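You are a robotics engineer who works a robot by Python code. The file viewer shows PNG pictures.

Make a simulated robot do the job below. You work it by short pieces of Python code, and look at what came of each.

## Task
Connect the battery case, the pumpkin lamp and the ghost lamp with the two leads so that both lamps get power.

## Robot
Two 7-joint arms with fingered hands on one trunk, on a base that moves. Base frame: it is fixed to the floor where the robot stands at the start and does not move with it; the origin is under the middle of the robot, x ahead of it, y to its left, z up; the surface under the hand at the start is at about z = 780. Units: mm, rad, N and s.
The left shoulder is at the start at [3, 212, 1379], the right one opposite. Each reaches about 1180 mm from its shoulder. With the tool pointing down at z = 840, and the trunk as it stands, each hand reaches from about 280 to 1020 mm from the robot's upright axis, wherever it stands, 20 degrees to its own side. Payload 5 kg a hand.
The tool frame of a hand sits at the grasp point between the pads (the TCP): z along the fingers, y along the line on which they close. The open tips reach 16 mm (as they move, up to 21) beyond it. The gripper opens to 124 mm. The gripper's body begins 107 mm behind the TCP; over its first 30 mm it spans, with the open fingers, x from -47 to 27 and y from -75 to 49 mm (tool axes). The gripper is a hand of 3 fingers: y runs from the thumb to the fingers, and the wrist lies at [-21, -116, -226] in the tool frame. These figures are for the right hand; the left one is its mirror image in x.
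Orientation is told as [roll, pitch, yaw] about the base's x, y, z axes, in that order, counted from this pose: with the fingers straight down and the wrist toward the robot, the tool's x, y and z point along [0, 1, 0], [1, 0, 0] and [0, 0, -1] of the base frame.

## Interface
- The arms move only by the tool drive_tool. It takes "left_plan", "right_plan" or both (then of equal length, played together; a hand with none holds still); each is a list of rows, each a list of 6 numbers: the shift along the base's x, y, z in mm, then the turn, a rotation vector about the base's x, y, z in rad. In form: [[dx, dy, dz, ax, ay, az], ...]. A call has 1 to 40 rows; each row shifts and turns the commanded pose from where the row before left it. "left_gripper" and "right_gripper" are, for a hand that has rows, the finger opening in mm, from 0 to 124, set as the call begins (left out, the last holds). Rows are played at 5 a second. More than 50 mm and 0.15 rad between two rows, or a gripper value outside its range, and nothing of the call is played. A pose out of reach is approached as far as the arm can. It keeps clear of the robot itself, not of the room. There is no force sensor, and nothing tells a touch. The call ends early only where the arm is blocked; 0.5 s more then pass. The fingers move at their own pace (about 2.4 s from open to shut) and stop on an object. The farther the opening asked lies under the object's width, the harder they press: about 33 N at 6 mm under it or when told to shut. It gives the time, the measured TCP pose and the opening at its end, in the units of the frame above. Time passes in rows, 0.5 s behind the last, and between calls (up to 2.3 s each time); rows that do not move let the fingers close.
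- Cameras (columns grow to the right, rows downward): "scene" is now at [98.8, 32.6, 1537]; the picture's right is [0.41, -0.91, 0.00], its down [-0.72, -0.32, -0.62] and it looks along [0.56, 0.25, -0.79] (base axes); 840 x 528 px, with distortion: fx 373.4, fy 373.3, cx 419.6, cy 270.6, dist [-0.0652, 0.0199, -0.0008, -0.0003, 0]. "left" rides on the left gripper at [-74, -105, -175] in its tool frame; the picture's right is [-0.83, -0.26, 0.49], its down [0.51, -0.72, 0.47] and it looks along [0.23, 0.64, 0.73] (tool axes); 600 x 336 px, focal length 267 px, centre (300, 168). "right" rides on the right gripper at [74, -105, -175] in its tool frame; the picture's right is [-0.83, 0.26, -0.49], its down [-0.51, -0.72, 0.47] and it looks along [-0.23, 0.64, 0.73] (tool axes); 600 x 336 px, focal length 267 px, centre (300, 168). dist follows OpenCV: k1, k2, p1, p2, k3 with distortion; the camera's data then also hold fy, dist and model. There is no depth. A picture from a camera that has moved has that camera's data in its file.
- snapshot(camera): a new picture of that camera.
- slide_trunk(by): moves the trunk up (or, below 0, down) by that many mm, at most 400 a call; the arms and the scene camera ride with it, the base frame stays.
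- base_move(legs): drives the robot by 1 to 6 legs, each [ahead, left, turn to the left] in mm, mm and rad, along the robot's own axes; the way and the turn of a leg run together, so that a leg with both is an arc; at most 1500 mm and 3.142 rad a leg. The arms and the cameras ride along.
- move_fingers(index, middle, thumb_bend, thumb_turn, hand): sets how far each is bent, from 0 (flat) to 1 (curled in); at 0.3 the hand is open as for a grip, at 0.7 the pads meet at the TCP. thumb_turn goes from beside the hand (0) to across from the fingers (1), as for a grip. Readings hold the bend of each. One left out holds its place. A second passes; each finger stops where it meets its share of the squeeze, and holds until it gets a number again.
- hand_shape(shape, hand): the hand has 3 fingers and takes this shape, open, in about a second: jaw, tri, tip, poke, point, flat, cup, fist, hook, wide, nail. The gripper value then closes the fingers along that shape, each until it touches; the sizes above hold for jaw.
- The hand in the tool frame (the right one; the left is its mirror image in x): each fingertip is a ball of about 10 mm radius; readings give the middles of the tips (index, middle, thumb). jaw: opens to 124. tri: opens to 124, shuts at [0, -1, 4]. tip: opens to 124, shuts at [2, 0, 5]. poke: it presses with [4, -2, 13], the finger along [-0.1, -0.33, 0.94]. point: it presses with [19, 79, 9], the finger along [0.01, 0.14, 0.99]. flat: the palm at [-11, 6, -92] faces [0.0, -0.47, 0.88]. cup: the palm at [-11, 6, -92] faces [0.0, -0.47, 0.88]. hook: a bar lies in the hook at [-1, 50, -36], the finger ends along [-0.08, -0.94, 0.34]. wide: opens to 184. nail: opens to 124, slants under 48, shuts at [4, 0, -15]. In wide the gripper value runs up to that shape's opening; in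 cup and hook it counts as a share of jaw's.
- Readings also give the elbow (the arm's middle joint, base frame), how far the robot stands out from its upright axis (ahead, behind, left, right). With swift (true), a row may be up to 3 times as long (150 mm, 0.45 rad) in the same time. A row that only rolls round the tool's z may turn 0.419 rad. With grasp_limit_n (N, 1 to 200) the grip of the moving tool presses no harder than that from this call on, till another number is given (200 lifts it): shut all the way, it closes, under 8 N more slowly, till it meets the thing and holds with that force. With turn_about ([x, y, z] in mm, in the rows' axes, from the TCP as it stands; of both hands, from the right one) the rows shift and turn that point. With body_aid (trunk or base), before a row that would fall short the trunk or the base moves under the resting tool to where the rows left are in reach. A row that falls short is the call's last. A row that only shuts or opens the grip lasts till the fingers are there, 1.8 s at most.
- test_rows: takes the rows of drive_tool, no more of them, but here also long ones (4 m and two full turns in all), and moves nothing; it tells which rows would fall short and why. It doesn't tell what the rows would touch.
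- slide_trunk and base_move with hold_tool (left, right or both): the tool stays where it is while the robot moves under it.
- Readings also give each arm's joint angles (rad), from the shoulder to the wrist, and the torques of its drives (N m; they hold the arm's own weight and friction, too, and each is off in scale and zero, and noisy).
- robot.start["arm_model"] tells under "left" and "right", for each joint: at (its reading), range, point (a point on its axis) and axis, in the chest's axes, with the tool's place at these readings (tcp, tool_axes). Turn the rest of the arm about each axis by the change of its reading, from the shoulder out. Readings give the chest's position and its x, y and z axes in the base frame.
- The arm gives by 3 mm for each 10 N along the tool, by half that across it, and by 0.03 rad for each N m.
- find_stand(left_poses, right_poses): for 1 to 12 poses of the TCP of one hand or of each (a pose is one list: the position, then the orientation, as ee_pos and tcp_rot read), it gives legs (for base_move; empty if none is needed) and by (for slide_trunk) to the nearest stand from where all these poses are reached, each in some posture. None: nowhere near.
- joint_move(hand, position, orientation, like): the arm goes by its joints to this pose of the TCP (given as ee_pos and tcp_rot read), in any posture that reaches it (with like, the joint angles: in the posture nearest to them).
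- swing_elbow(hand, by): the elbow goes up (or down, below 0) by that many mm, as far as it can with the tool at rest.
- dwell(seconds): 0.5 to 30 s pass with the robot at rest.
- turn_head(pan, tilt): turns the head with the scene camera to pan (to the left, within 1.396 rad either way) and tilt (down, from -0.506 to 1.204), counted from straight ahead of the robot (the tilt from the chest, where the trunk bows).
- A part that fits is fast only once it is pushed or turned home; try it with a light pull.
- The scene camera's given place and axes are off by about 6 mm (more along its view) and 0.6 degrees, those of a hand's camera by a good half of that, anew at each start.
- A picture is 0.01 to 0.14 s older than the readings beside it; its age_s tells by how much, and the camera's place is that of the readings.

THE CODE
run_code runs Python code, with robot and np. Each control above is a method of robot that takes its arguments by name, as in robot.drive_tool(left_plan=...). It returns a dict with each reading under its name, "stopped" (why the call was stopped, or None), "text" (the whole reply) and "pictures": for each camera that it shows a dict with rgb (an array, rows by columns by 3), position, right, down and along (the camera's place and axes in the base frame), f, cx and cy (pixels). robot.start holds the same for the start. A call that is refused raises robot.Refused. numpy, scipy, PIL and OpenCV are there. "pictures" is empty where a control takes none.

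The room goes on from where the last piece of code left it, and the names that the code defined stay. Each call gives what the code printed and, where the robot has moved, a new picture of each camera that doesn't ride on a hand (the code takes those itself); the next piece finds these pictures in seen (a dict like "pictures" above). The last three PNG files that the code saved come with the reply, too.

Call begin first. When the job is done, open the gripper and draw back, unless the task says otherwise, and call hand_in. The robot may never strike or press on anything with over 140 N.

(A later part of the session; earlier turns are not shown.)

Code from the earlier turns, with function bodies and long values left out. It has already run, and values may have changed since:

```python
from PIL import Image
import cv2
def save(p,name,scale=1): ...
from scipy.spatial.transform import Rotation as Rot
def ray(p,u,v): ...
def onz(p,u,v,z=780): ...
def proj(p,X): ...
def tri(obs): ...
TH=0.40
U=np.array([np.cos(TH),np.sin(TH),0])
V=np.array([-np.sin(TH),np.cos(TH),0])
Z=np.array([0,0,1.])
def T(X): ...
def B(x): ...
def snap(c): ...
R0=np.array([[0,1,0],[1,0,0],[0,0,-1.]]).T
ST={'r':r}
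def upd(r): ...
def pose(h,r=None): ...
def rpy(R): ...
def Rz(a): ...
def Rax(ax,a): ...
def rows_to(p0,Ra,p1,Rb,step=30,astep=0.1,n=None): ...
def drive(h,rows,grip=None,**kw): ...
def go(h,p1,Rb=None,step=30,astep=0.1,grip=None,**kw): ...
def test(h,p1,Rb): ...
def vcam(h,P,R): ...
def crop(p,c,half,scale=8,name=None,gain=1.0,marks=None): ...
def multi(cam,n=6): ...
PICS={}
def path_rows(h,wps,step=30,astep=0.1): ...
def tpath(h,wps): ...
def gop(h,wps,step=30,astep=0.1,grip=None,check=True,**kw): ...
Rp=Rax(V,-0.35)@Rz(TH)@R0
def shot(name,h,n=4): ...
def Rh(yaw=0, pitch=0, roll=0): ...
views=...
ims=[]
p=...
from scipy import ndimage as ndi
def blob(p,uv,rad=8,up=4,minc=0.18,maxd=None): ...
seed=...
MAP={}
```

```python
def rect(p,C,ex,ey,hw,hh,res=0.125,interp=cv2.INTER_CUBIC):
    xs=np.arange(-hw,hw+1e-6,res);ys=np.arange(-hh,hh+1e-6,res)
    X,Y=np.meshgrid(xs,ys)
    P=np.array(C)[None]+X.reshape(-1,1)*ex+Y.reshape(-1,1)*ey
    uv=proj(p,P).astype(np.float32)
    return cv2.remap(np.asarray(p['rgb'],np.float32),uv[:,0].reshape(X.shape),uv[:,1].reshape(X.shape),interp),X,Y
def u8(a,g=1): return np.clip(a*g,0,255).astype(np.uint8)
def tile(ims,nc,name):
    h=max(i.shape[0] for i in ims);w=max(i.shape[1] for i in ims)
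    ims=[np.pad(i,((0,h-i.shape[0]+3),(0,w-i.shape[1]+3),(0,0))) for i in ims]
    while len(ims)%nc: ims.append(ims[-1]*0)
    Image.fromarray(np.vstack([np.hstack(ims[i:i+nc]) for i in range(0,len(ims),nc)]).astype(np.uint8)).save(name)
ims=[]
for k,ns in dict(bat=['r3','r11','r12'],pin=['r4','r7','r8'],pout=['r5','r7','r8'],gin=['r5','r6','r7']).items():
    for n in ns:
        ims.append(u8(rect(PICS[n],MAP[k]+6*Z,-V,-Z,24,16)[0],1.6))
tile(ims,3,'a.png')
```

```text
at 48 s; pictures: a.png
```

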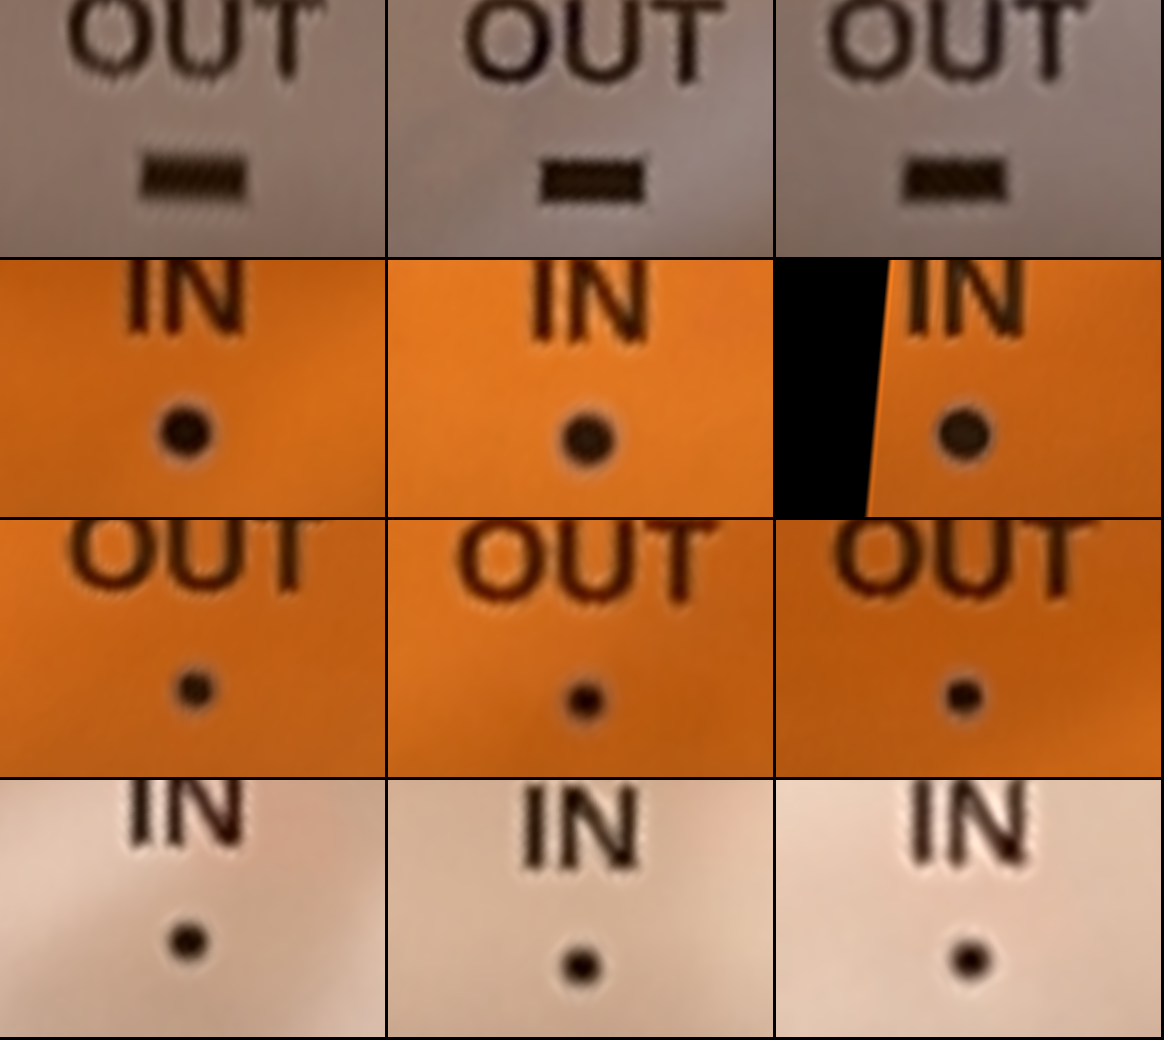

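```python
from scipy.optimize import least_squares
FE={'bat':(9.5,5.7),'pin':(6,6),'pout':(5,5),'gin':(5,5),'bO':(20.5,8.5),'pI':(11,8.5),'pO':(20,8.5),'gI':(11,8.5),
    'geL':(9,11.5),'geR':(9,11.5),'gm':(9,11.5),'peL':(13,13),'peR':(13,13),'pn':(8,7.5)}
for w,h in [('bO','bat'),('pI','pin'),('pO','pout'),('gI','gin')]: MAP[w]=MAP[h]+18*Z
def feat(p,k,X=None,dbg=False):
    X=MAP[k].copy() if X is None else np.array(X,float); X0=X.copy(); hw,hh=FE[k]
    if (X-p['position'])@p['along']<30: return None
    d=X-p['position']; 
    if d@U/np.linalg.norm(d)<0.25: return None
    for it in range(5):
        cs=proj(p,[X+a*hw*V+b*hh*Z for a in(-1,1) for b in(-1,1)])
        H,W=p['rgb'].shape[:2]
        if cs.min()<0 or cs[:,0].max()>W-1 or cs[:,1].max()>H-1: return None
        im,gx,gy=rect(p,X,-V,-Z,hw,hh,0.25); a=im[:,:,0]
        bd=np.zeros(a.shape,bool);bd[:2]=bd[-2:]=True;bd[:,:2]=bd[:,-2:]=True
        A=np.c_[np.ones(bd.sum()),gx[bd],gy[bd]]; wv=a[bd]>0.75*np.median(a[bd])
        co=np.linalg.lstsq(A[wv],a[bd][wv],rcond=None)[0]; bg=co[0]+co[1]*gx+co[2]*gy
        dk=1-a/np.maximum(bg,1); mx=np.percentile(dk,99)
        if mx<0.3: return None
        wt=np.clip(dk/mx-0.25,0,0.55)
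        cx,cy=(wt*gx).sum()/wt.sum(),(wt*gy).sum()/wt.sum()
        X=X-V*cx-Z*cy
    area=wt.sum()/0.55*0.0625; edge=wt[bd].sum()/0.55*0.0625
    if np.linalg.norm(X-X0)>7: return None
    return proj(p,X),area,edge
OBS={}
def detect(n,keys=None,p=None):
    p=p or PICS[n]; out={}
    for k in keys or FE:
        f=feat(p,k)
        if f is not None: out[k]=f
    return out
RAW={n:detect(n) for n in PICS if PICS[n]['cam']=='right'}
for k in FE: print(k,[(n,round(float(RAW[n][k][1])),round(float(RAW[n][k][2]),1)) for n in RAW if k in RAW[n]])
```

```text
bat [('r2', 58, 3.0), ('r3', 64, 0.0), ('r9', 63, 0.0), ('r11', 64, 0.0), ('r12', 63, 0.0)]
pin [('r4', 30, 0.0), ('r7', 31, 0.0), ('r8', 33, 0.0), ('r9', 26, 0.0), ('r10', 31, 0.0), ('r11', 30, 1.1), ('r12', 40, 2.5)]
pout [('r3', 45, 4.3), ('r4', 13, 0.0), ('r5', 16, 0.0), ('r7', 14, 0.0), ('r8', 14, 0.0), ('r9', 13, 0.0), ('r10', 13, 0.0)]
gin [('r5', 15, 0.0), ('r6', 14, 0.0), ('r7', 14, 0.0), ('r8', 30, 7.5), ('r11', 15, 0.0)]
bO [('r3', 119, 0.0), ('r9', 157, 0.0), ('r11', 123, 0.0), ('r12', 129, 0.0)]
pI [('r4', 87, 0.0), ('r7', 85, 0.0), ('r9', 82, 0.0), ('r10', 88, 0.0), ('r11', 105, 7.8), ('r12', 154, 8.1)]
pO [('r4', 152, 0.0), ('r5', 148, 0.0), ('r7', 144, 0.0), ('r8', 148, 0.0), ('r9', 145, 0.0), ('r10', 163, 0.0)]
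gI [('r5', 73, 0.0), ('r6', 73, 0.0), ('r7', 76, 0.0), ('r11', 123, 11.5)]
geL [('r5', 150, 0.0), ('r7', 154, 0.0), ('r8', 184, 0.0), ('r9', 215, 10.0), ('r11', 119, 6.7)]
geR [('r5', 146, 0.0), ('r7', 135, 0.0), ('r8', 107, 0.0), ('r9', 127, 7.6), ('r11', 121, 6.5)]
gm [('r5', 176, 0.0), ('r6', 178, 0.0), ('r7', 172, 0.0), ('r8', 176, 0.0), ('r9', 182, 0.0)]
peL [('r4', 197, 0.6), ('r9', 194, 0.9), ('r10', 229, 0.8), ('r12', 224, 0.5)]
peR [('r3', 295, 14.1), ('r4', 205, 0.6), ('r8', 228, 1.1), ('r9', 231, 5.4), ('r10', 180, 0.6)]
pn [('r3', 115, 6.1), ('r4', 61, 0.0), ('r7', 60, 0.0), ('r8', 64, 0.0), ('r9', 58, 0.0), ('r10', 61, 0.0), ('r11', 76, 4.7), ('r12', 62, 0.0)]
at 48 s; pictures: none, as the robot has not moved
```

```python
for k in ['peL','peR']: FE.pop(k,None); MAP.pop(k,None)
SIG={k:0.15 for k in FE}; SIG.update(geL=0.4,geR=0.4,gm=0.3,pn=0.3,bO=0.2,pO=0.2,pI=0.2,gI=0.2)
HE={'right':np.zeros(6),'left':np.zeros(6),'scene':np.zeros(6)}
def adj(p,x):
    # x: shift (mm) and turn (rad) in the camera's own axes
    C=np.stack([p['right'],p['down'],p['along']],1); u_,_,vt=np.linalg.svd(C); C=u_@vt
    q=dict(p); q['position']=p['position']+C@x[:3]; C=C@Rot.from_rotvec(x[3:]).as_matrix()
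    q['right'],q['down'],q['along']=C.T; return q
def good(raw): return {k:v[0] for k,v in raw.items() if k in FE and v[2]<0.05}
OBS={n:good(RAW[n]) for n in RAW}; OBS={n:o for n,o in OBS.items() if o}
PX={}
def bundle(cams=('right',),sp=0.8,sr=0.003):
    keys=list(FE); names=[n for n in OBS if PICS[n]['cam'] in cams]
    def unpack(x):
        pts=dict(zip(keys,x[:3*len(keys)].reshape(-1,3))); i=3*len(keys)
        he=dict(zip(cams,x[i:i+6*len(cams)].reshape(-1,6))); i+=6*len(cams)
        return pts,he,dict(zip(names,x[i:].reshape(-1,6)))
    def f(x):
        pts,he,px=unpack(x); r=[]
        for n in names:
            q=adj(PICS[n],he[PICS[n]['cam']]+px[n])
            for k,uv in OBS[n].items(): r+=list((proj(q,pts[k])-uv)/SIG[k])
            r+=list(px[n]/np.r_[[sp]*3,[sr]*3])
        for c in cams: r+=list(he[c]/np.r_[[2.5]*3,[0.005]*3])
        return np.array(r)
    x0=np.r_[np.ravel([MAP[k] for k in keys]),np.ravel([HE[c] for c in cams]),np.zeros(6*len(names))]
    s=least_squares(f,x0,x_scale='jac'); pts,he,px=unpack(s.x)
    MAP.update(pts);HE.update(he);PX.update(px)
    cov=np.linalg.inv(s.jac.T@s.jac); sd=np.sqrt(np.diag(cov))
    print('chi2',2*s.cost,'dof',len(s.fun)-len(s.x))
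    for i,k in enumerate(keys): print(k,T(MAP[k]),sd[3*i:3*i+3])
    for j,c in enumerate(cams): print(c,HE[c][:3],HE[c][3:]*1000,'sd',sd[3*len(keys)+6*j:][:6]*np.r_[1,1,1,1e3,1e3,1e3])
    for n in names:
        q=adj(PICS[n],HE[PICS[n]['cam']]+px[n]); print(n,px[n][:3],px[n][3:]*1000,'rms %.2f'%np.sqrt(np.mean([(proj(q,MAP[k])-uv)**2 for k,uv in OBS[n].items()])),len(OBS[n]))
bundle()
```

```text
chi2 13.981926845345583 dof 70
bat [777.16 146.05 819.66] [1.54 1.56 1.79]
pin [774.49 -34.11 819.82] [1.27 1.12 1.96]
pout [ 773.5  -114.23  819.67] [1.25 1.15 1.97]
gin [ 771.24 -304.26  819.43] [1.59 1.3  2.18]
bO [777.71 147.05 837.38] [1.53 1.56 1.79]
pI [774.85 -34.16 837.49] [1.28 1.11 1.94]
pO [ 774.01 -113.02  837.52] [1.24 1.14 1.95]
gI [ 771.48 -304.11  837.14] [1.79 1.33 2.19]
geL [ 794.49 -292.33  935.61] [1.92 1.33 1.98]
geR [ 794.31 -317.06  935.51] [2.09 1.33 2.01]
gm [ 790.01 -304.68  911.44] [1.67 1.27 1.99]
pn [771.49 -74.33 891.56] [1.23 1.1  1.87]
right [-1.03  2.27 -2.4 ] [ 2.37 -1.21 -1.  ] sd [1.25 1.44 1.46 2.97 2.88 2.31]
r3 [0.26 0.03 0.09] [-0.15  1.02  0.03] rms 0.01 2
r4 [-0.26  0.23  0.38] [-0.8  -0.85  0.18] rms 0.04 5
r5 [ 0.07  0.49 -0.09] [-1.02 -1.32  0.32] rms 0.05 7
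r6 [ 0.24 -0.44 -0.54] [ 2.06  1.41 -0.51] rms 0.08 3
r7 [-0.26 -0.46 -0.11] [ 2.24 -0.82  0.32] rms 0.04 10
r8 [0.3  0.2  0.25] [-0.5   1.34 -1.33] rms 0.03 7
r9 [-0.17  0.51  0.24] [-1.71 -0.93  0.22] rms 0.06 8
r10 [-0.29 -0.02 -0.26] [-0.47 -1.07 -0.28] rms 0.04 5
r11 [-0.13 -0.54 -0.3 ] [ 1.96 -0.37 -0.36] rms 0.03 3
r12 [0.13 0.22 0.1 ] [-0.76  1.16  1.04] rms 0.06 3
at 48 s; pictures: none, as the robot has not moved
```

```python
d=MAP['bat']-MAP['gin']; TH=np.arctan2(-d[0],d[1]); print(TH)
U=np.array([np.cos(TH),np.sin(TH),0]);V=np.array([-np.sin(TH),np.cos(TH),0]);RT=np.stack([U,V,Z],1)
for k in MAP: print(k,T(MAP[k]))
def C(n): return adj(PICS[n],HE[PICS[n]['cam']]+PX.get(n,np.zeros(6)))
def grid(im,res,c0,c1,hw,hh,step=10,s0=-1,s1=-1):
    # labels: horizontal axis value c0+s0*x, vertical axis value c1+s1*y
    im=np.ascontiguousarray(im)
    for val in np.arange(np.ceil((c0-hw)/step)*step,c0+hw,step):
        X=int(((val-c0)*s0+hw)/res); cv2.line(im,(X,0),(X,7),(255,255,0),1); cv2.putText(im,'%d'%val,(X-14,19),cv2.FONT_HERSHEY_SIMPLEX,0.38,(255,255,0),1)
        for v2 in np.arange(np.ceil((c1-hh)/step)*step,c1+hh,step):
            cv2.circle(im,(X,int(((v2-c1)*s1+hh)/res)),1,(0,255,255),-1)
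    for val in np.arange(np.ceil((c1-hh)/step)*step,c1+hh,step):
        Y=int(((val-c1)*s1+hh)/res); cv2.line(im,(0,Y),(7,Y),(255,255,0),1); cv2.putText(im,'%d'%val,(9,Y+4),cv2.FONT_HERSHEY_SIMPLEX,0.38,(255,255,0),1)
    return im
def top(p,u,v,z,hw=36,hh=36,res=0.18,g=1.5,step=10):
    return grid(u8(rect(p,B([u,v,z]),-V,-U,hw,hh,res)[0],g),res,v,u,hw,hh,step)
ims=[top(C(n),672,42,785) for n in ['r2','r9','r4']]+[top(C(n),660,194,785) for n in ['r2','r3','r12']]+[top(C(n),680,-305,785) for n in ['r5','r6','r7']]
tile(ims,3,'a.png')
```

```text
0.38685951460264467
bat [775.17 156.25 819.66]
pin [774.87 -23.93 819.82]
pout [ 774.93 -104.06  819.67]
gin [ 775.17 -294.1   819.43]
geL [ 798.26 -281.87  935.61]
geR [ 798.4  -306.6   935.51]
gm [ 793.95 -294.27  911.44]
pn [772.4  -64.19 891.56]
bO [775.71 157.25 837.38]
pI [775.24 -23.98 837.49]
pO [ 775.43 -102.84  837.52]
gI [ 775.41 -293.94  837.14]
at 48 s; pictures: a.png
```

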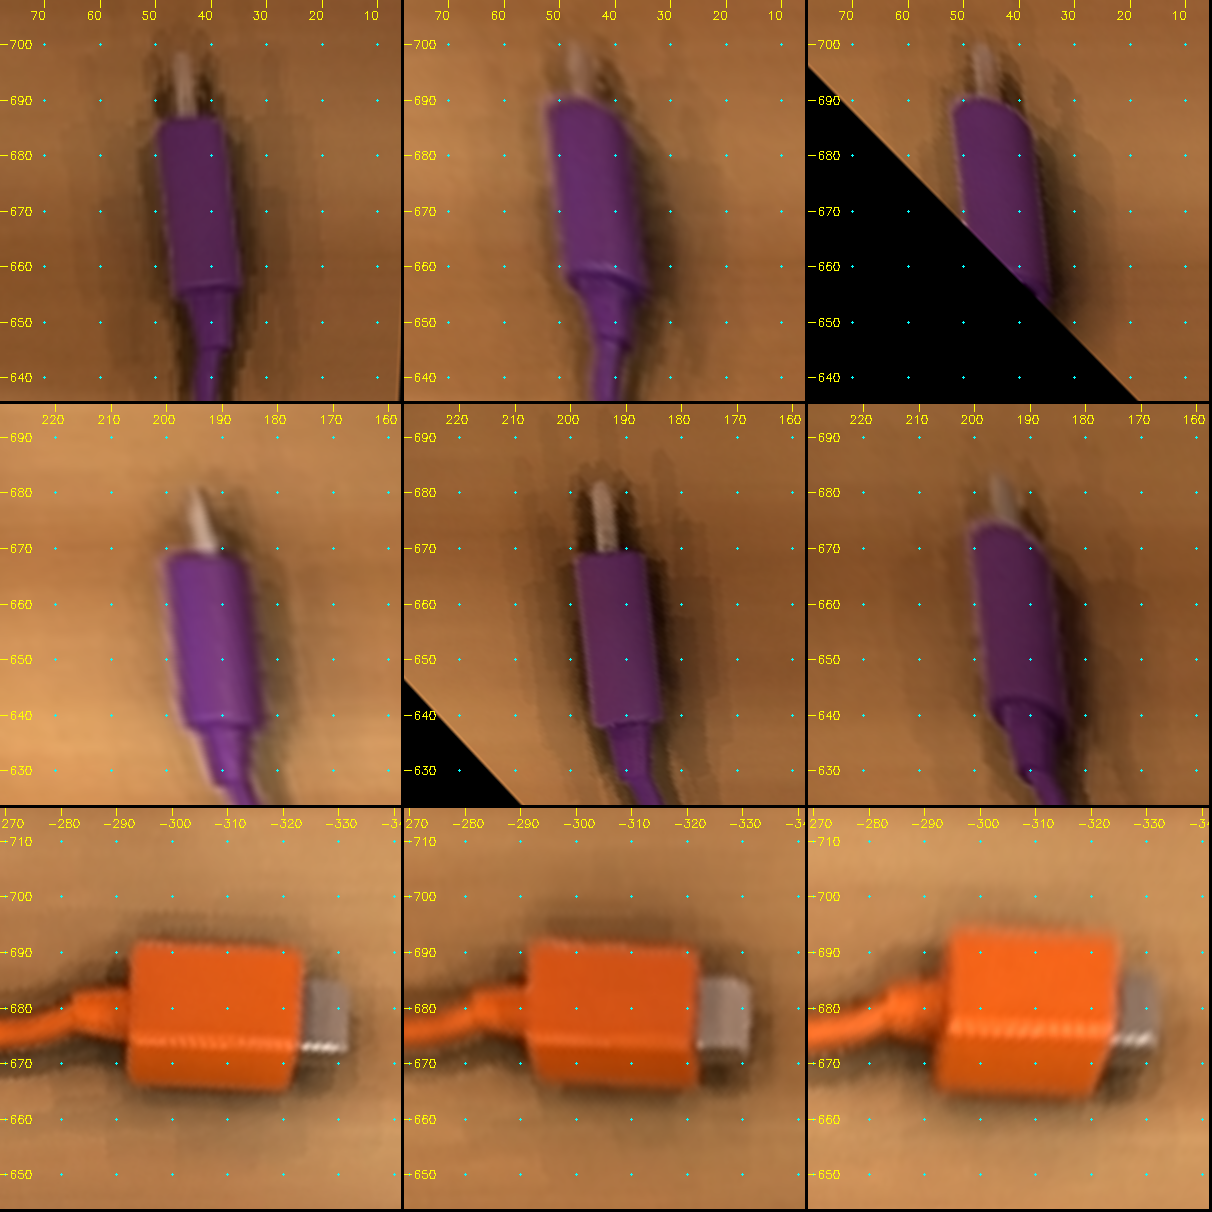

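```python
r=gop('right',[(B([620,-100,900]),Rh(0.3,0.4)),(B([520,-400,900]),Rh(0.2,0.3))])
views=[('l1',[600,150,900],Rh(0.2,0.4)),('l2',[680,140,860],Rh(0.5,0.45)),('l3',[690,40,860],Rh(0.1,0.5)),('l4',[680,20,880],Rh(0.6,0.3)),('l5',[660,-80,880],Rh(-0.2,0.4)),('l6',[690,-170,860],Rh(0.2,0.45))]
ims=[]
for n,P,R in views:
    r=gop('left',[(B(P),R)])
    if r is None: continue
    p=shot(n,'left'); ims.append(p['rgb'])
tile(ims,2,'a.png')
```

```text
right T [ 520.64 -399.01  901.7 ] err [0.64 0.99 1.7 ] aerr 0.005 elbowT [  82.96 -776.27 1194.1 ] gap 19.5 q [0.253, 1.208, -0.77, 2.271, -0.003, -0.848, 1.161]
left T [604.29 149.57 898.4 ] err [ 4.29 -0.43 -1.6 ] aerr 0.009 elbowT [ -3.73 196.53 910.3 ] gap 19.2 q [0.01, 0.243, -0.026, 2.126, -0.031, -1.0, 0.403]
left T [677.67 139.65 862.  ] err [-2.33 -0.35  2.  ] aerr 0.007 elbowT [ 54.73 178.87 912.7 ] gap 19.2 q [0.14, 0.218, -0.154, 1.906, -0.346, -0.977, 0.869]
left T [690.5   40.48 858.9 ] err [ 0.5   0.48 -1.1 ] aerr 0.009 elbowT [ 74.12 214.81 921.3 ] gap 19.2 q [0.185, 0.297, -0.353, 1.876, -0.3, -0.824, 0.709]
left T [678.87  19.09 879.3 ] err [-1.13 -0.91 -0.7 ] aerr 0.005 elbowT [137.8  170.73 923.8 ] gap 19.2 q [0.325, 0.211, -0.454, 1.885, -0.408, -1.393, 1.093]
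left T [659.92 -80.96 881.9 ] err [-0.08 -0.96  1.9 ] aerr 0.006 elbowT [159.13 263.11 956.9 ] gap 19.2 q [0.403, 0.429, -0.721, 1.943, -0.155, -1.03, 0.688]
left T [ 688.96 -169.24  857.8 ] err [-1.04  0.76 -2.2 ] aerr 0.010 elbowT [178.78 138.81 932.6 ] gap 19.2 q [0.424, 0.168, -0.794, 1.73, -0.548, -1.173, 1.124]
at 62 s; pictures: scene, a.png
```

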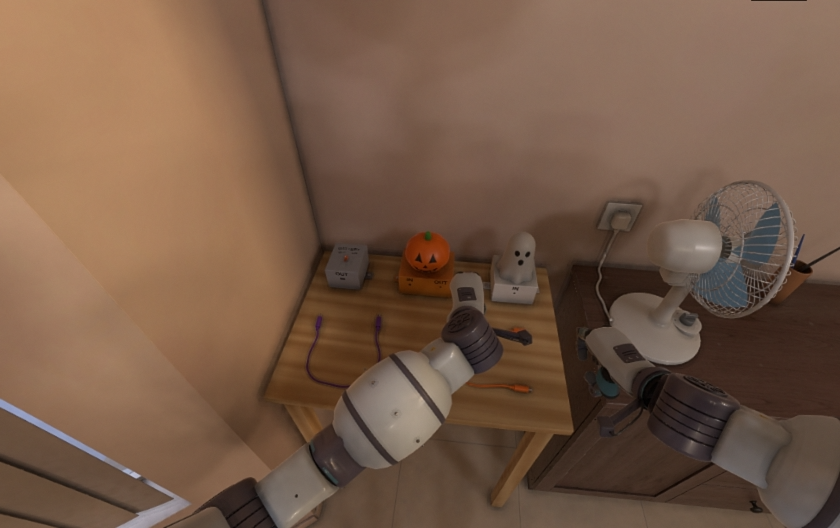

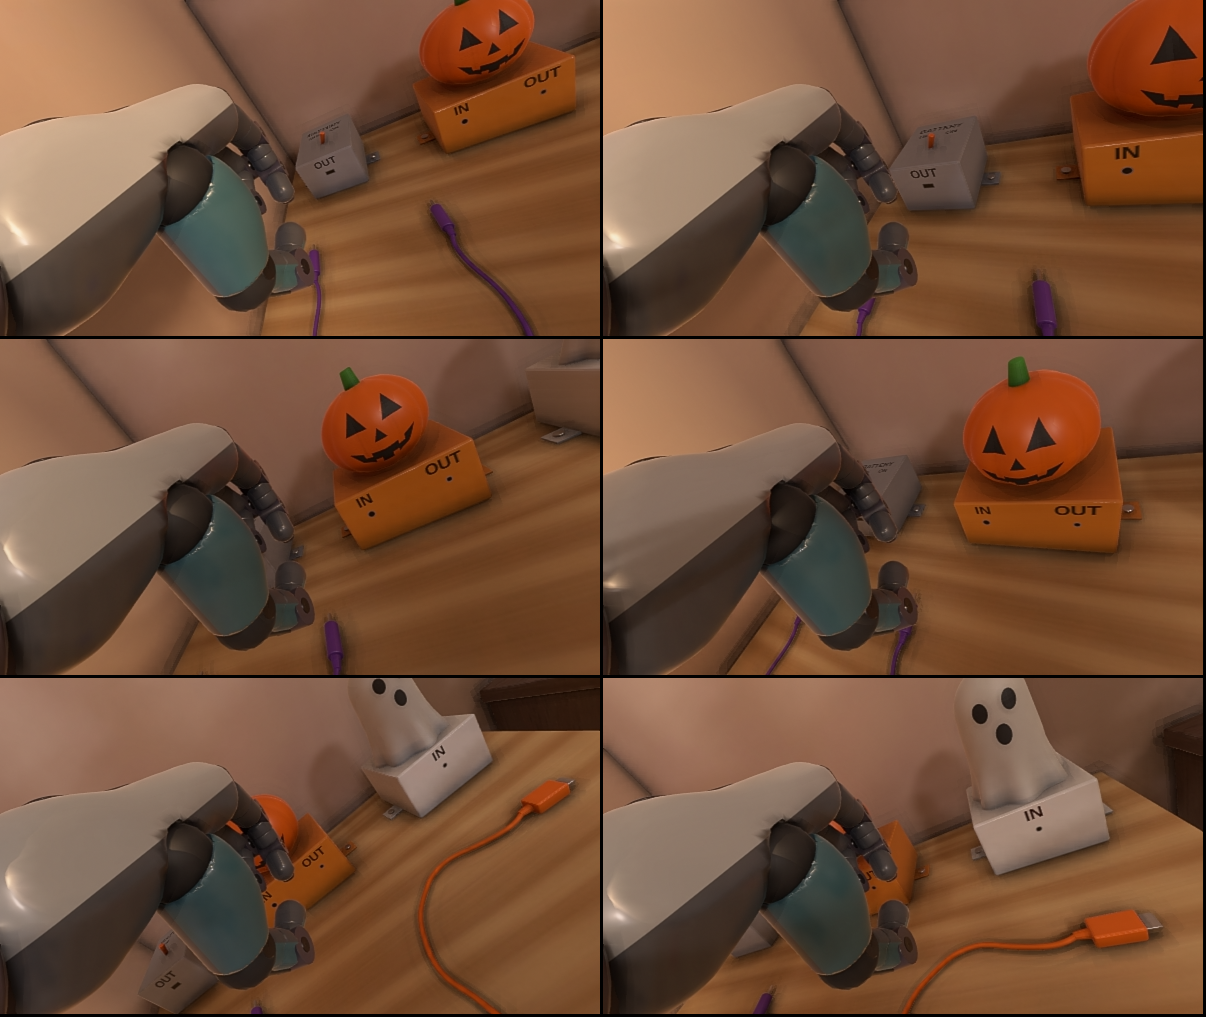

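```python
for n in ['l1','l2','l3','l4','l5','l6']:
    raw=detect(n); print(n,{k:(round(float(v[1])),round(float(v[2]),1)) for k,v in raw.items()}); OBS[n]=good(raw)
bundle(('right','left'))
def Rgrip(az,t,h='left'):
    # plug axis at azimuth az (from +u, to the left), hand leaning back by t, plug on the camera's side
    a=U*np.cos(az)+V*np.sin(az); z=-Z*np.cos(t)+a*np.sin(t); x=a*np.cos(t)+Z*np.sin(t)
    if h=='left': x=-x
    return np.stack([x,np.cross(z,x),z],1)
for k in ['bat','pin','pout','gin']:
    for t in (0.2,0.45):
        print(k,t,tpath('left',[(B([640,-100,900]),Rgrip(-0.8,t)),(MAP[k]-12*U-10*Z,Rgrip(0,t))]))
```

```text
l1 {'bat': (63, 0.0), 'pin': (28, 0.0), 'pout': (15, 0.0), 'bO': (146, 0.0), 'pI': (88, 0.0), 'pO': (150, 0.0), 'pn': (61, 0.0)}
l2 {'bat': (68, 0.0), 'pin': (32, 0.0), 'bO': (139, 0.0), 'pI': (91, 0.0)}
l3 {'pin': (29, 0.0), 'pout': (14, 0.0), 'pI': (85, 0.0), 'pO': (154, 0.0), 'pn': (62, 0.0)}
l4 {'bat': (50, 3.8), 'pin': (28, 0.0), 'pout': (14, 0.0), 'pI': (82, 0.0), 'pO': (151, 0.0), 'pn': (63, 0.1)}
l5 {'bat': (69, 0.0), 'pin': (48, 5.8), 'pout': (13, 0.0), 'gin': (15, 0.0), 'bO': (163, 0.0), 'pO': (152, 0.0), 'gI': (78, 0.0), 'gm': (182, 0.0), 'pn': (91, 6.6)}
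l6 {'gin': (16, 0.0), 'pO': (141, 11.2), 'gI': (80, 0.0), 'geL': (161, 0.0), 'gm': (186, 0.0)}
chi2 29.874311601842347 dof 132
bat [774.91 156.75 820.07] [1.26 1.17 1.46]
pin [774.49 -23.47 820.32] [1.04 0.91 1.42]
pout [ 774.42 -103.59  820.3 ] [1.03 0.93 1.44]
gin [ 773.51 -293.55  820.91] [1.29 1.01 1.61]
bO [775.44 157.77 837.81] [1.25 1.17 1.45]
pI [774.88 -23.47 837.96] [1.04 0.91 1.42]
pO [ 774.83 -102.38  838.2 ] [1.03 0.93 1.43]
gI [ 773.85 -293.35  838.52] [1.33 1.01 1.59]
geL [ 797.27 -281.17  936.59] [1.68 1.1  1.5 ]
geR [ 797.39 -305.91  936.5 ] [1.87 1.1  1.53]
gm [ 792.73 -293.55  912.5 ] [1.38 1.02 1.5 ]
pn [771.98 -63.56 892.03] [1.03 0.91 1.41]
right [-1.78  1.88 -3.4 ] [ 2.73  1.02 -1.62] sd [1.05 1.14 1.18 2.67 2.47 2.03]
left [3.63 0.17 0.12] [-6.26  1.05 -0.13] sd [1.22 1.18 1.16 3.08 2.84 2.32]
r3 [0.25 0.11 0.09] [-0.45  0.93 -0.05] rms 0.02 2
r4 [-0.29  0.25  0.43] [-0.9  -0.64  0.27] rms 0.05 5
r5 [ 0.11  0.43 -0.33] [-0.95 -1.08  0.51] rms 0.03 7
r6 [ 0.11 -0.42 -0.67] [ 2.12  0.72 -0.54] rms 0.09 3
r7 [-0.19 -0.55 -0.26] [ 2.62 -0.74  0.04] rms 0.03 10
r8 [ 0.39  0.34 -0.  ] [-0.66  1.57 -0.95] rms 0.04 7
r9 [-0.29  0.38  0.42] [-1.77 -0.87  0.29] rms 0.05 8
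r10 [-0.32  0.08 -0.22] [-0.74 -0.74 -0.32] rms 0.04 5
r11 [-0.12 -0.63 -0.52] [ 1.9   0.3  -0.71] rms 0.03 3
r12 [0.16 0.21 0.72] [-0.18  0.92  0.86] rms 0.07 3
l1 [-0.31 -0.02 -0.43] [-0.42 -0.67 -1.42] rms 0.07 7
l2 [ 0.13 -0.08 -0.31] [-0.18  1.13 -1.34] rms 0.08 4
l3 [-0.47  0.07  0.14] [-0.4  -2.28  1.09] rms 0.06 5
l4 [ 0.42  0.15 -0.25] [-0.96  1.82 -0.59] rms 0.02 4
l5 [0.38 0.08 0.59] [-1.08  0.4   1.81] rms 0.04 7
l6 [ 0.21 -0.18  0.28] [ 0.8  -0.03  0.4 ] rms 0.05 4
bat 0.2 every row is in reach
bat 0.45 every row is in reach
pin 0.2 every row is in reach
pin 0.45 every row is in reach
pout 0.2 every row is in reach
pout 0.45 every row is in reach
gin 0.2 every row is in reach
gin 0.45 every row is in reach
at 62 s; pictures: scene
```

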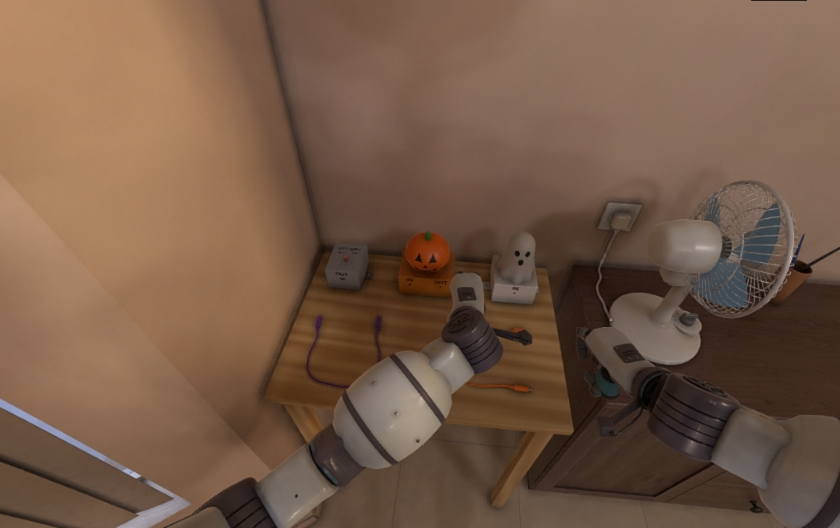

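```python
SPH=np.array([[5,17,-14,10],[5,38,-25,12],[7,55,-55,14],[8,52,-80,16],[9,45,-105,20],[-12.6,-4,-57,10],[-14,20,-40,12],[-16,50,-55,14],[-16,48,-90,16],
 [4,-18,-16,10],[3,-40,-25,14],[0,-52,-55,17],[0,-55,-85,25],[-10,0,-125,42],[-12,-40,-150,45],[-15,-80,-190,45],[-21,-116,-226,62],[78,-112,-183,22],[50,-112,-190,15]],float)
def spheres(h,P,R):
    s=SPH.copy()
    if h=='left': s[:,0]*=-1
    return np.array(P)+s[:,:3]@R.T,s[:,3]
def boxd(x,lo,hi):
    d=np.maximum(np.maximum(np.array(lo)-x,x-np.array(hi)),0); return np.linalg.norm(d,axis=-1)
def envd(X):
    x=T(X); ds={
     'table':boxd(x,[435,-395,700],[915,255,780]),'bat':boxd(x,[775,110,780],[865,203,872]),'pbox':boxd(x,[775,-132,780],[865,4,852]),'gbox':boxd(x,[775,-345,780],[865,-243,852]),
     'pump':np.linalg.norm(x-[821,-64,897],axis=-1)-52,'stem':np.linalg.norm(x-[821,-64,950],axis=-1)-14,
     'ghost':np.linalg.norm(x-np.c_[np.full(len(x),821),np.full(len(x),-294),np.clip(x[:,2],850,940)],axis=-1)-36,
     'wall':925-x[:,0],'lwall':boxd(x,[352,272,0],[2000,2000,3000]),'cab':boxd(x,[520,-2000,0],[950,-470,760]),'fan':boxd(x,[600,-850,700],[860,-500,1200])}
    return ds
def clear(h,P,R,other=True,skip_tips=False):
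    X,r=spheres(h,P,R); out={k:float((d-r).min()) for k,d in envd(X).items()}
    if other:
        o='left' if h=='right' else 'right'; Po,Ro=other if isinstance(other,tuple) else pose(o)
        Y,ro=spheres(o,Po,Ro)
        if not isinstance(other,tuple):
            e=np.array(ST['r'][o+'_elbow']); w=Y[16]
            Y=np.vstack([Y]+[w+(e-w)*f for f in (0.15,0.3,0.45,0.6,0.8,1)]); ro=np.r_[ro,55,72,72,55,50,60]
        out['other']=float((np.linalg.norm(X[:,None]-Y[None],axis=2)-r[:,None]-ro[None]).min())
    return {k:round(v) for k,v in sorted(out.items(),key=lambda kv:kv[1])[:3]}
CMD={h:pose(h) for h in('left','right')}
def rel(h,rows,grip=None,**kw):
    r=drive(h,rows,grip,**kw); P,R=CMD[h]
    for w in rows: P=P+np.array(w[:3]); R=Rot.from_rotvec(w[3:]).as_matrix()@R
    CMD[h]=(P,R); return r
def report(h,r=None):
    r=r or ST['r']; p,R=pose(h); Pc,Rc=CMD[h]
    print(h,'cmd',T(Pc),'meas-cmd',T(p-Pc),T(Rot.from_matrix(R@Rc.T).as_rotvec())*1000,'elbow',T(r[h+'_elbow']).round(),'gap',r[h+'_finger_gap'],'q',r[h+'_joint angles'])
    for l in r['text'].split('\n'):
        if 'reach' in l or 'block' in l or 'short' in l: print('  !',l)
def mv(h,wps,step=30,astep=0.1,grip=None,blend=0.25,minc=8,**kw):
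    P,R=CMD[h]; rows=[]; trows=[]; worst={}
    for p1,Rb in wps:
        if Rb is None: Rb=R
        rr=rows_to(P,R,p1,Rb,step,astep); rows+=rr; trows+=rows_to(P,R,p1,Rb,45,0.14)
        w=Rot.from_matrix(Rb@R.T).as_rotvec()
        for f in np.linspace(0,1,12)[1:]:
            for k,v in clear(h,P+f*(np.array(p1)-P),Rot.from_rotvec(w*f).as_matrix()@R).items(): worst[k]=min(worst.get(k,999),v)
        P,R=np.array(p1,float),Rb
    worst=dict(sorted(worst.items(),key=lambda kv:kv[1])[:3])
    if minc is not None and min(worst.values())<minc: print('NOT MOVED, clearance',worst); return None
    t=robot.test_rows(**{h+'_plan':trows[:40]})['text'].split('\n')[0]
    if 'every row is in reach' not in t: print('NOT MOVED:',t); return None
    r=rel(h,rows,grip,**kw); report(h,r); print('   clear',worst)
    if blend:
        p,Rm=pose(h); Pc,Rc=CMD[h]
        CMD[h]=(Pc+blend*(p-Pc),Rot.from_rotvec(blend*Rot.from_matrix(Rm@Rc.T).as_rotvec()).as_matrix()@Rc)
    return r
r=mv('left',[(B([640,-100,890]),Rgrip(-0.8,0.3)),(B([640,-60,850]),Rgrip(0,0.3))])
Pv,Rv=B([610,-235,845]),Rh(0.45,0.7)
c=vcam('right',Pv,Rv); print(T(c['position']),proj(c,CMD['left'][0]),clear('right',Pv,Rv))
```

```text
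left cmd [640. -60. 850.] meas-cmd [2.22 1.58 2.3 ] [4.99 4.01 3.35] elbow [198.  57. 942.] gap 19.2 q [0.456, -0.026, -0.571, 1.634, -0.593, -1.988, 1.963]
   clear {'pbox': 73, 'pump': 73, 'table': 74}
[ 400.78 -214.89  898.46] [193.07  67.36] {'other': 35, 'table': 46, 'gbox': 151}
at 66 s; pictures: scene
```

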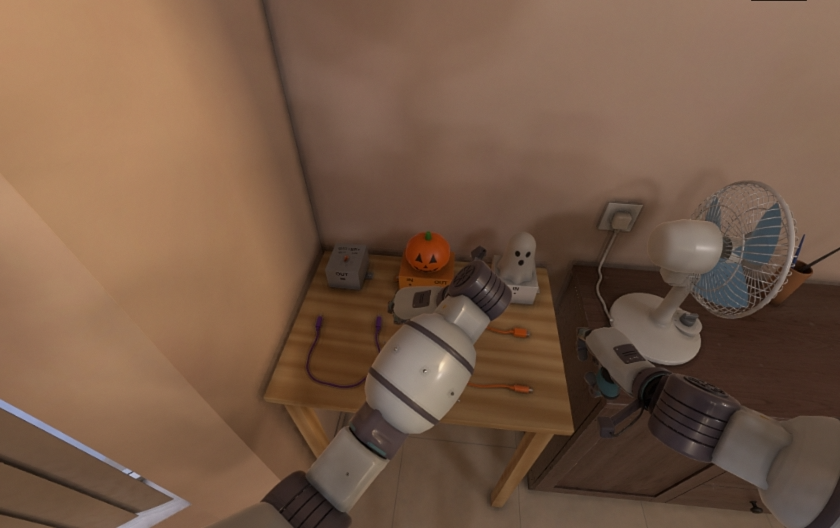

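```python
r=mv('right',[(B([560,-300,860]),Rh(0.4,0.6)),(B([605,-245,845]),Rh(0.5,0.65))])
p=shot('t1','right'); save(p,'a.png',2)
q=C('t1'); Pl,Rl=pose('left')
tips=np.array(ST['r']['left_fingertips']); print(tips)
crop(p,proj(q,Pl-25*Rl[:,2]),(60,45),9,'b.png',1.6,marks=proj(q,np.vstack([Pl,Pl+tips@Rl.T])))
p=shot('t2','left'); save(p,'c.png',2)
```

```text
right cmd [ 605. -245.  845.] meas-cmd [ 0.34 -0.96 -0.4 ] [ 3.49 -1.38 -7.96] elbow [ 123. -662. 1038.] gap 19.5 q [0.333, 0.799, -0.902, 2.007, -0.522, -0.67, 1.0]
   clear {'other': 36, 'table': 49, 'fan': 99}
[[ -5.   19.7 -14.1]
 [ 13.7  -4.3 -57. ]
 [ -2.9 -20.6 -15.8]]
at 68 s; pictures: scene, a.png, b.png, c.png
```

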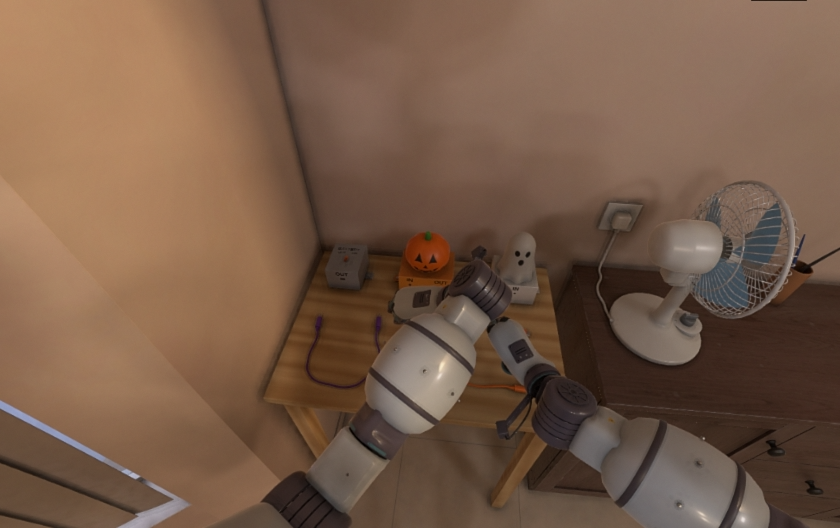

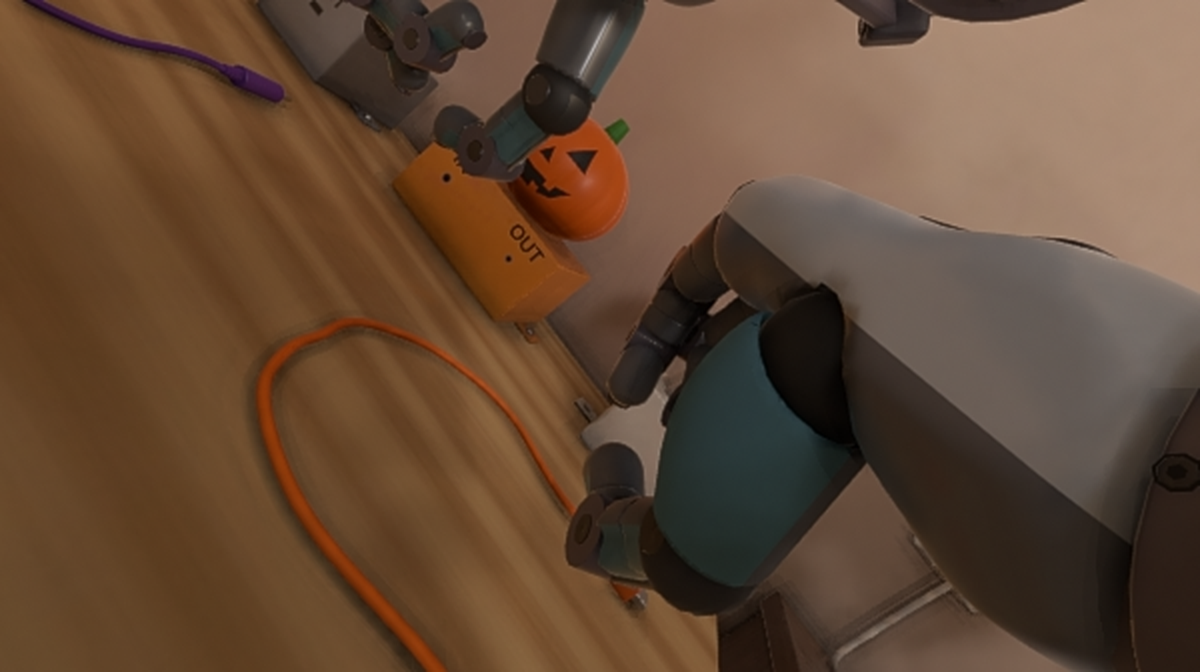

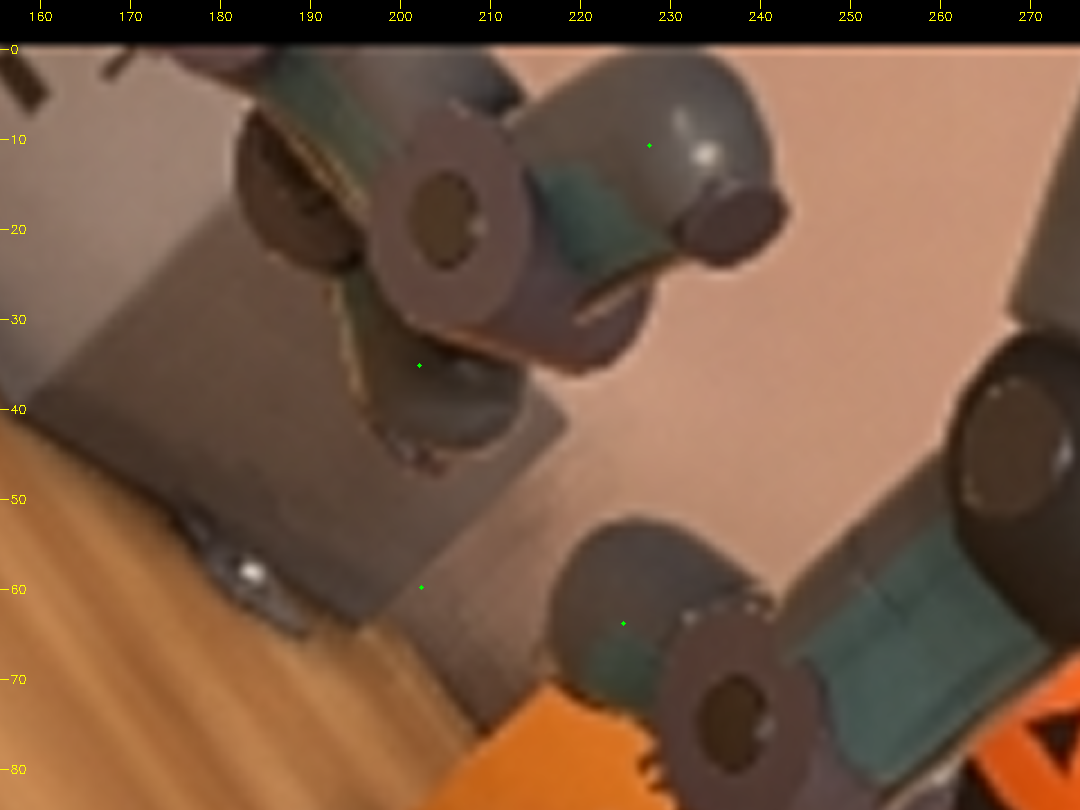

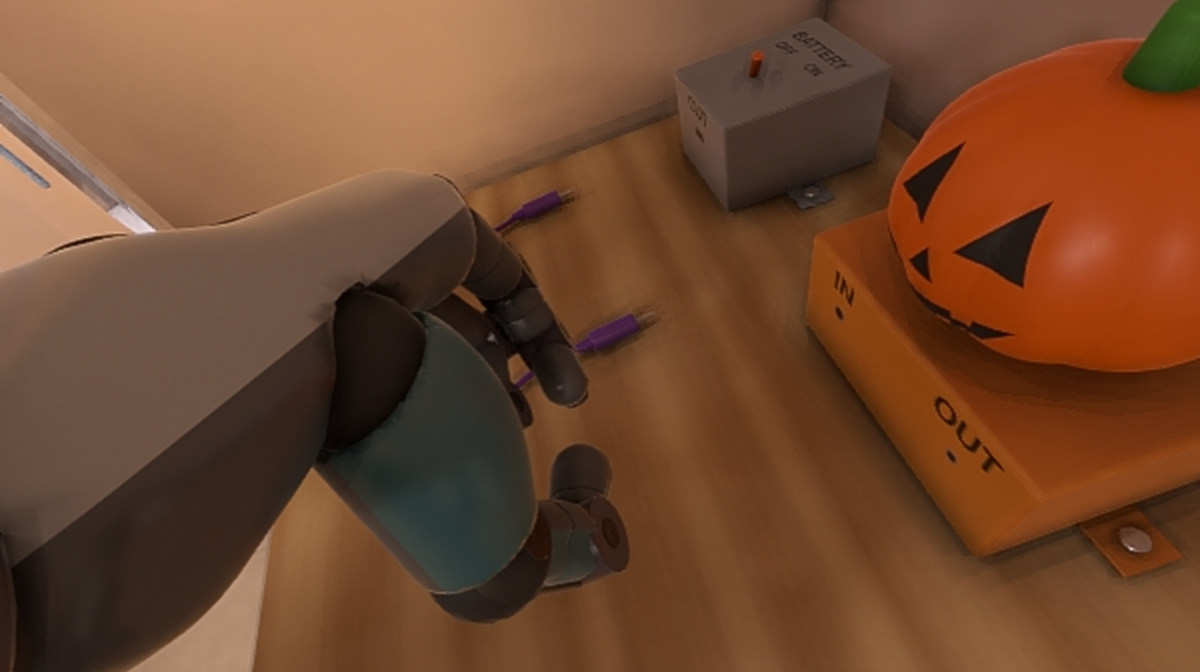

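```python
r=mv('right',[(B([520,-380,880]),Rh(0.3,0.4)),(B([430,-560,880]),Rh(0.1,0.1))])
r=mv('left',[(B([640,-150,880]),Rgrip(-0.8,0.25)),(B([680,-303,830]),Rgrip(-1.61,0.2))],grip=29)
print(r['left_fingertips'],r['left_bend'])
p=shot('a1','left'); save(p,'a.png',2)
raw=detect('a1'); print({k:(round(float(v[1])),round(float(v[2]),1)) for k,v in raw.items()})
```

```text
right cmd [ 430. -560.  880.] meas-cmd [ 0.1  -1.35  0.2 ] [-0.43 -5.57 -2.46] elbow [  57. -818. 1389.] gap 19.5 q [0.012, 1.646, -0.752, 2.225, -0.061, -0.559, 1.613]
   clear {'other': 37, 'table': 53, 'fan': 77}
left cmd [ 680. -303.  830.] meas-cmd [0.58 1.33 0.8 ] [ 2.92 -2.12 -2.65] elbow [283. 104. 986.] gap 28.4 q [0.677, 0.089, -0.916, 1.508, 0.108, -1.232, 0.962]
   clear {'ghost': 36, 'gbox': 38, 'table': 55}
[[-4.2, 24.0, -14.4], [13.7, -4.3, -57.0], [-2.3, -24.6, -15.9]] [0.71, 0.93, 0.5, 1.0]
{'geL': (141, 0.0), 'geR': (167, 0.0), 'gm': (183, 0.0)}
at 75 s; pictures: scene, a.png
```

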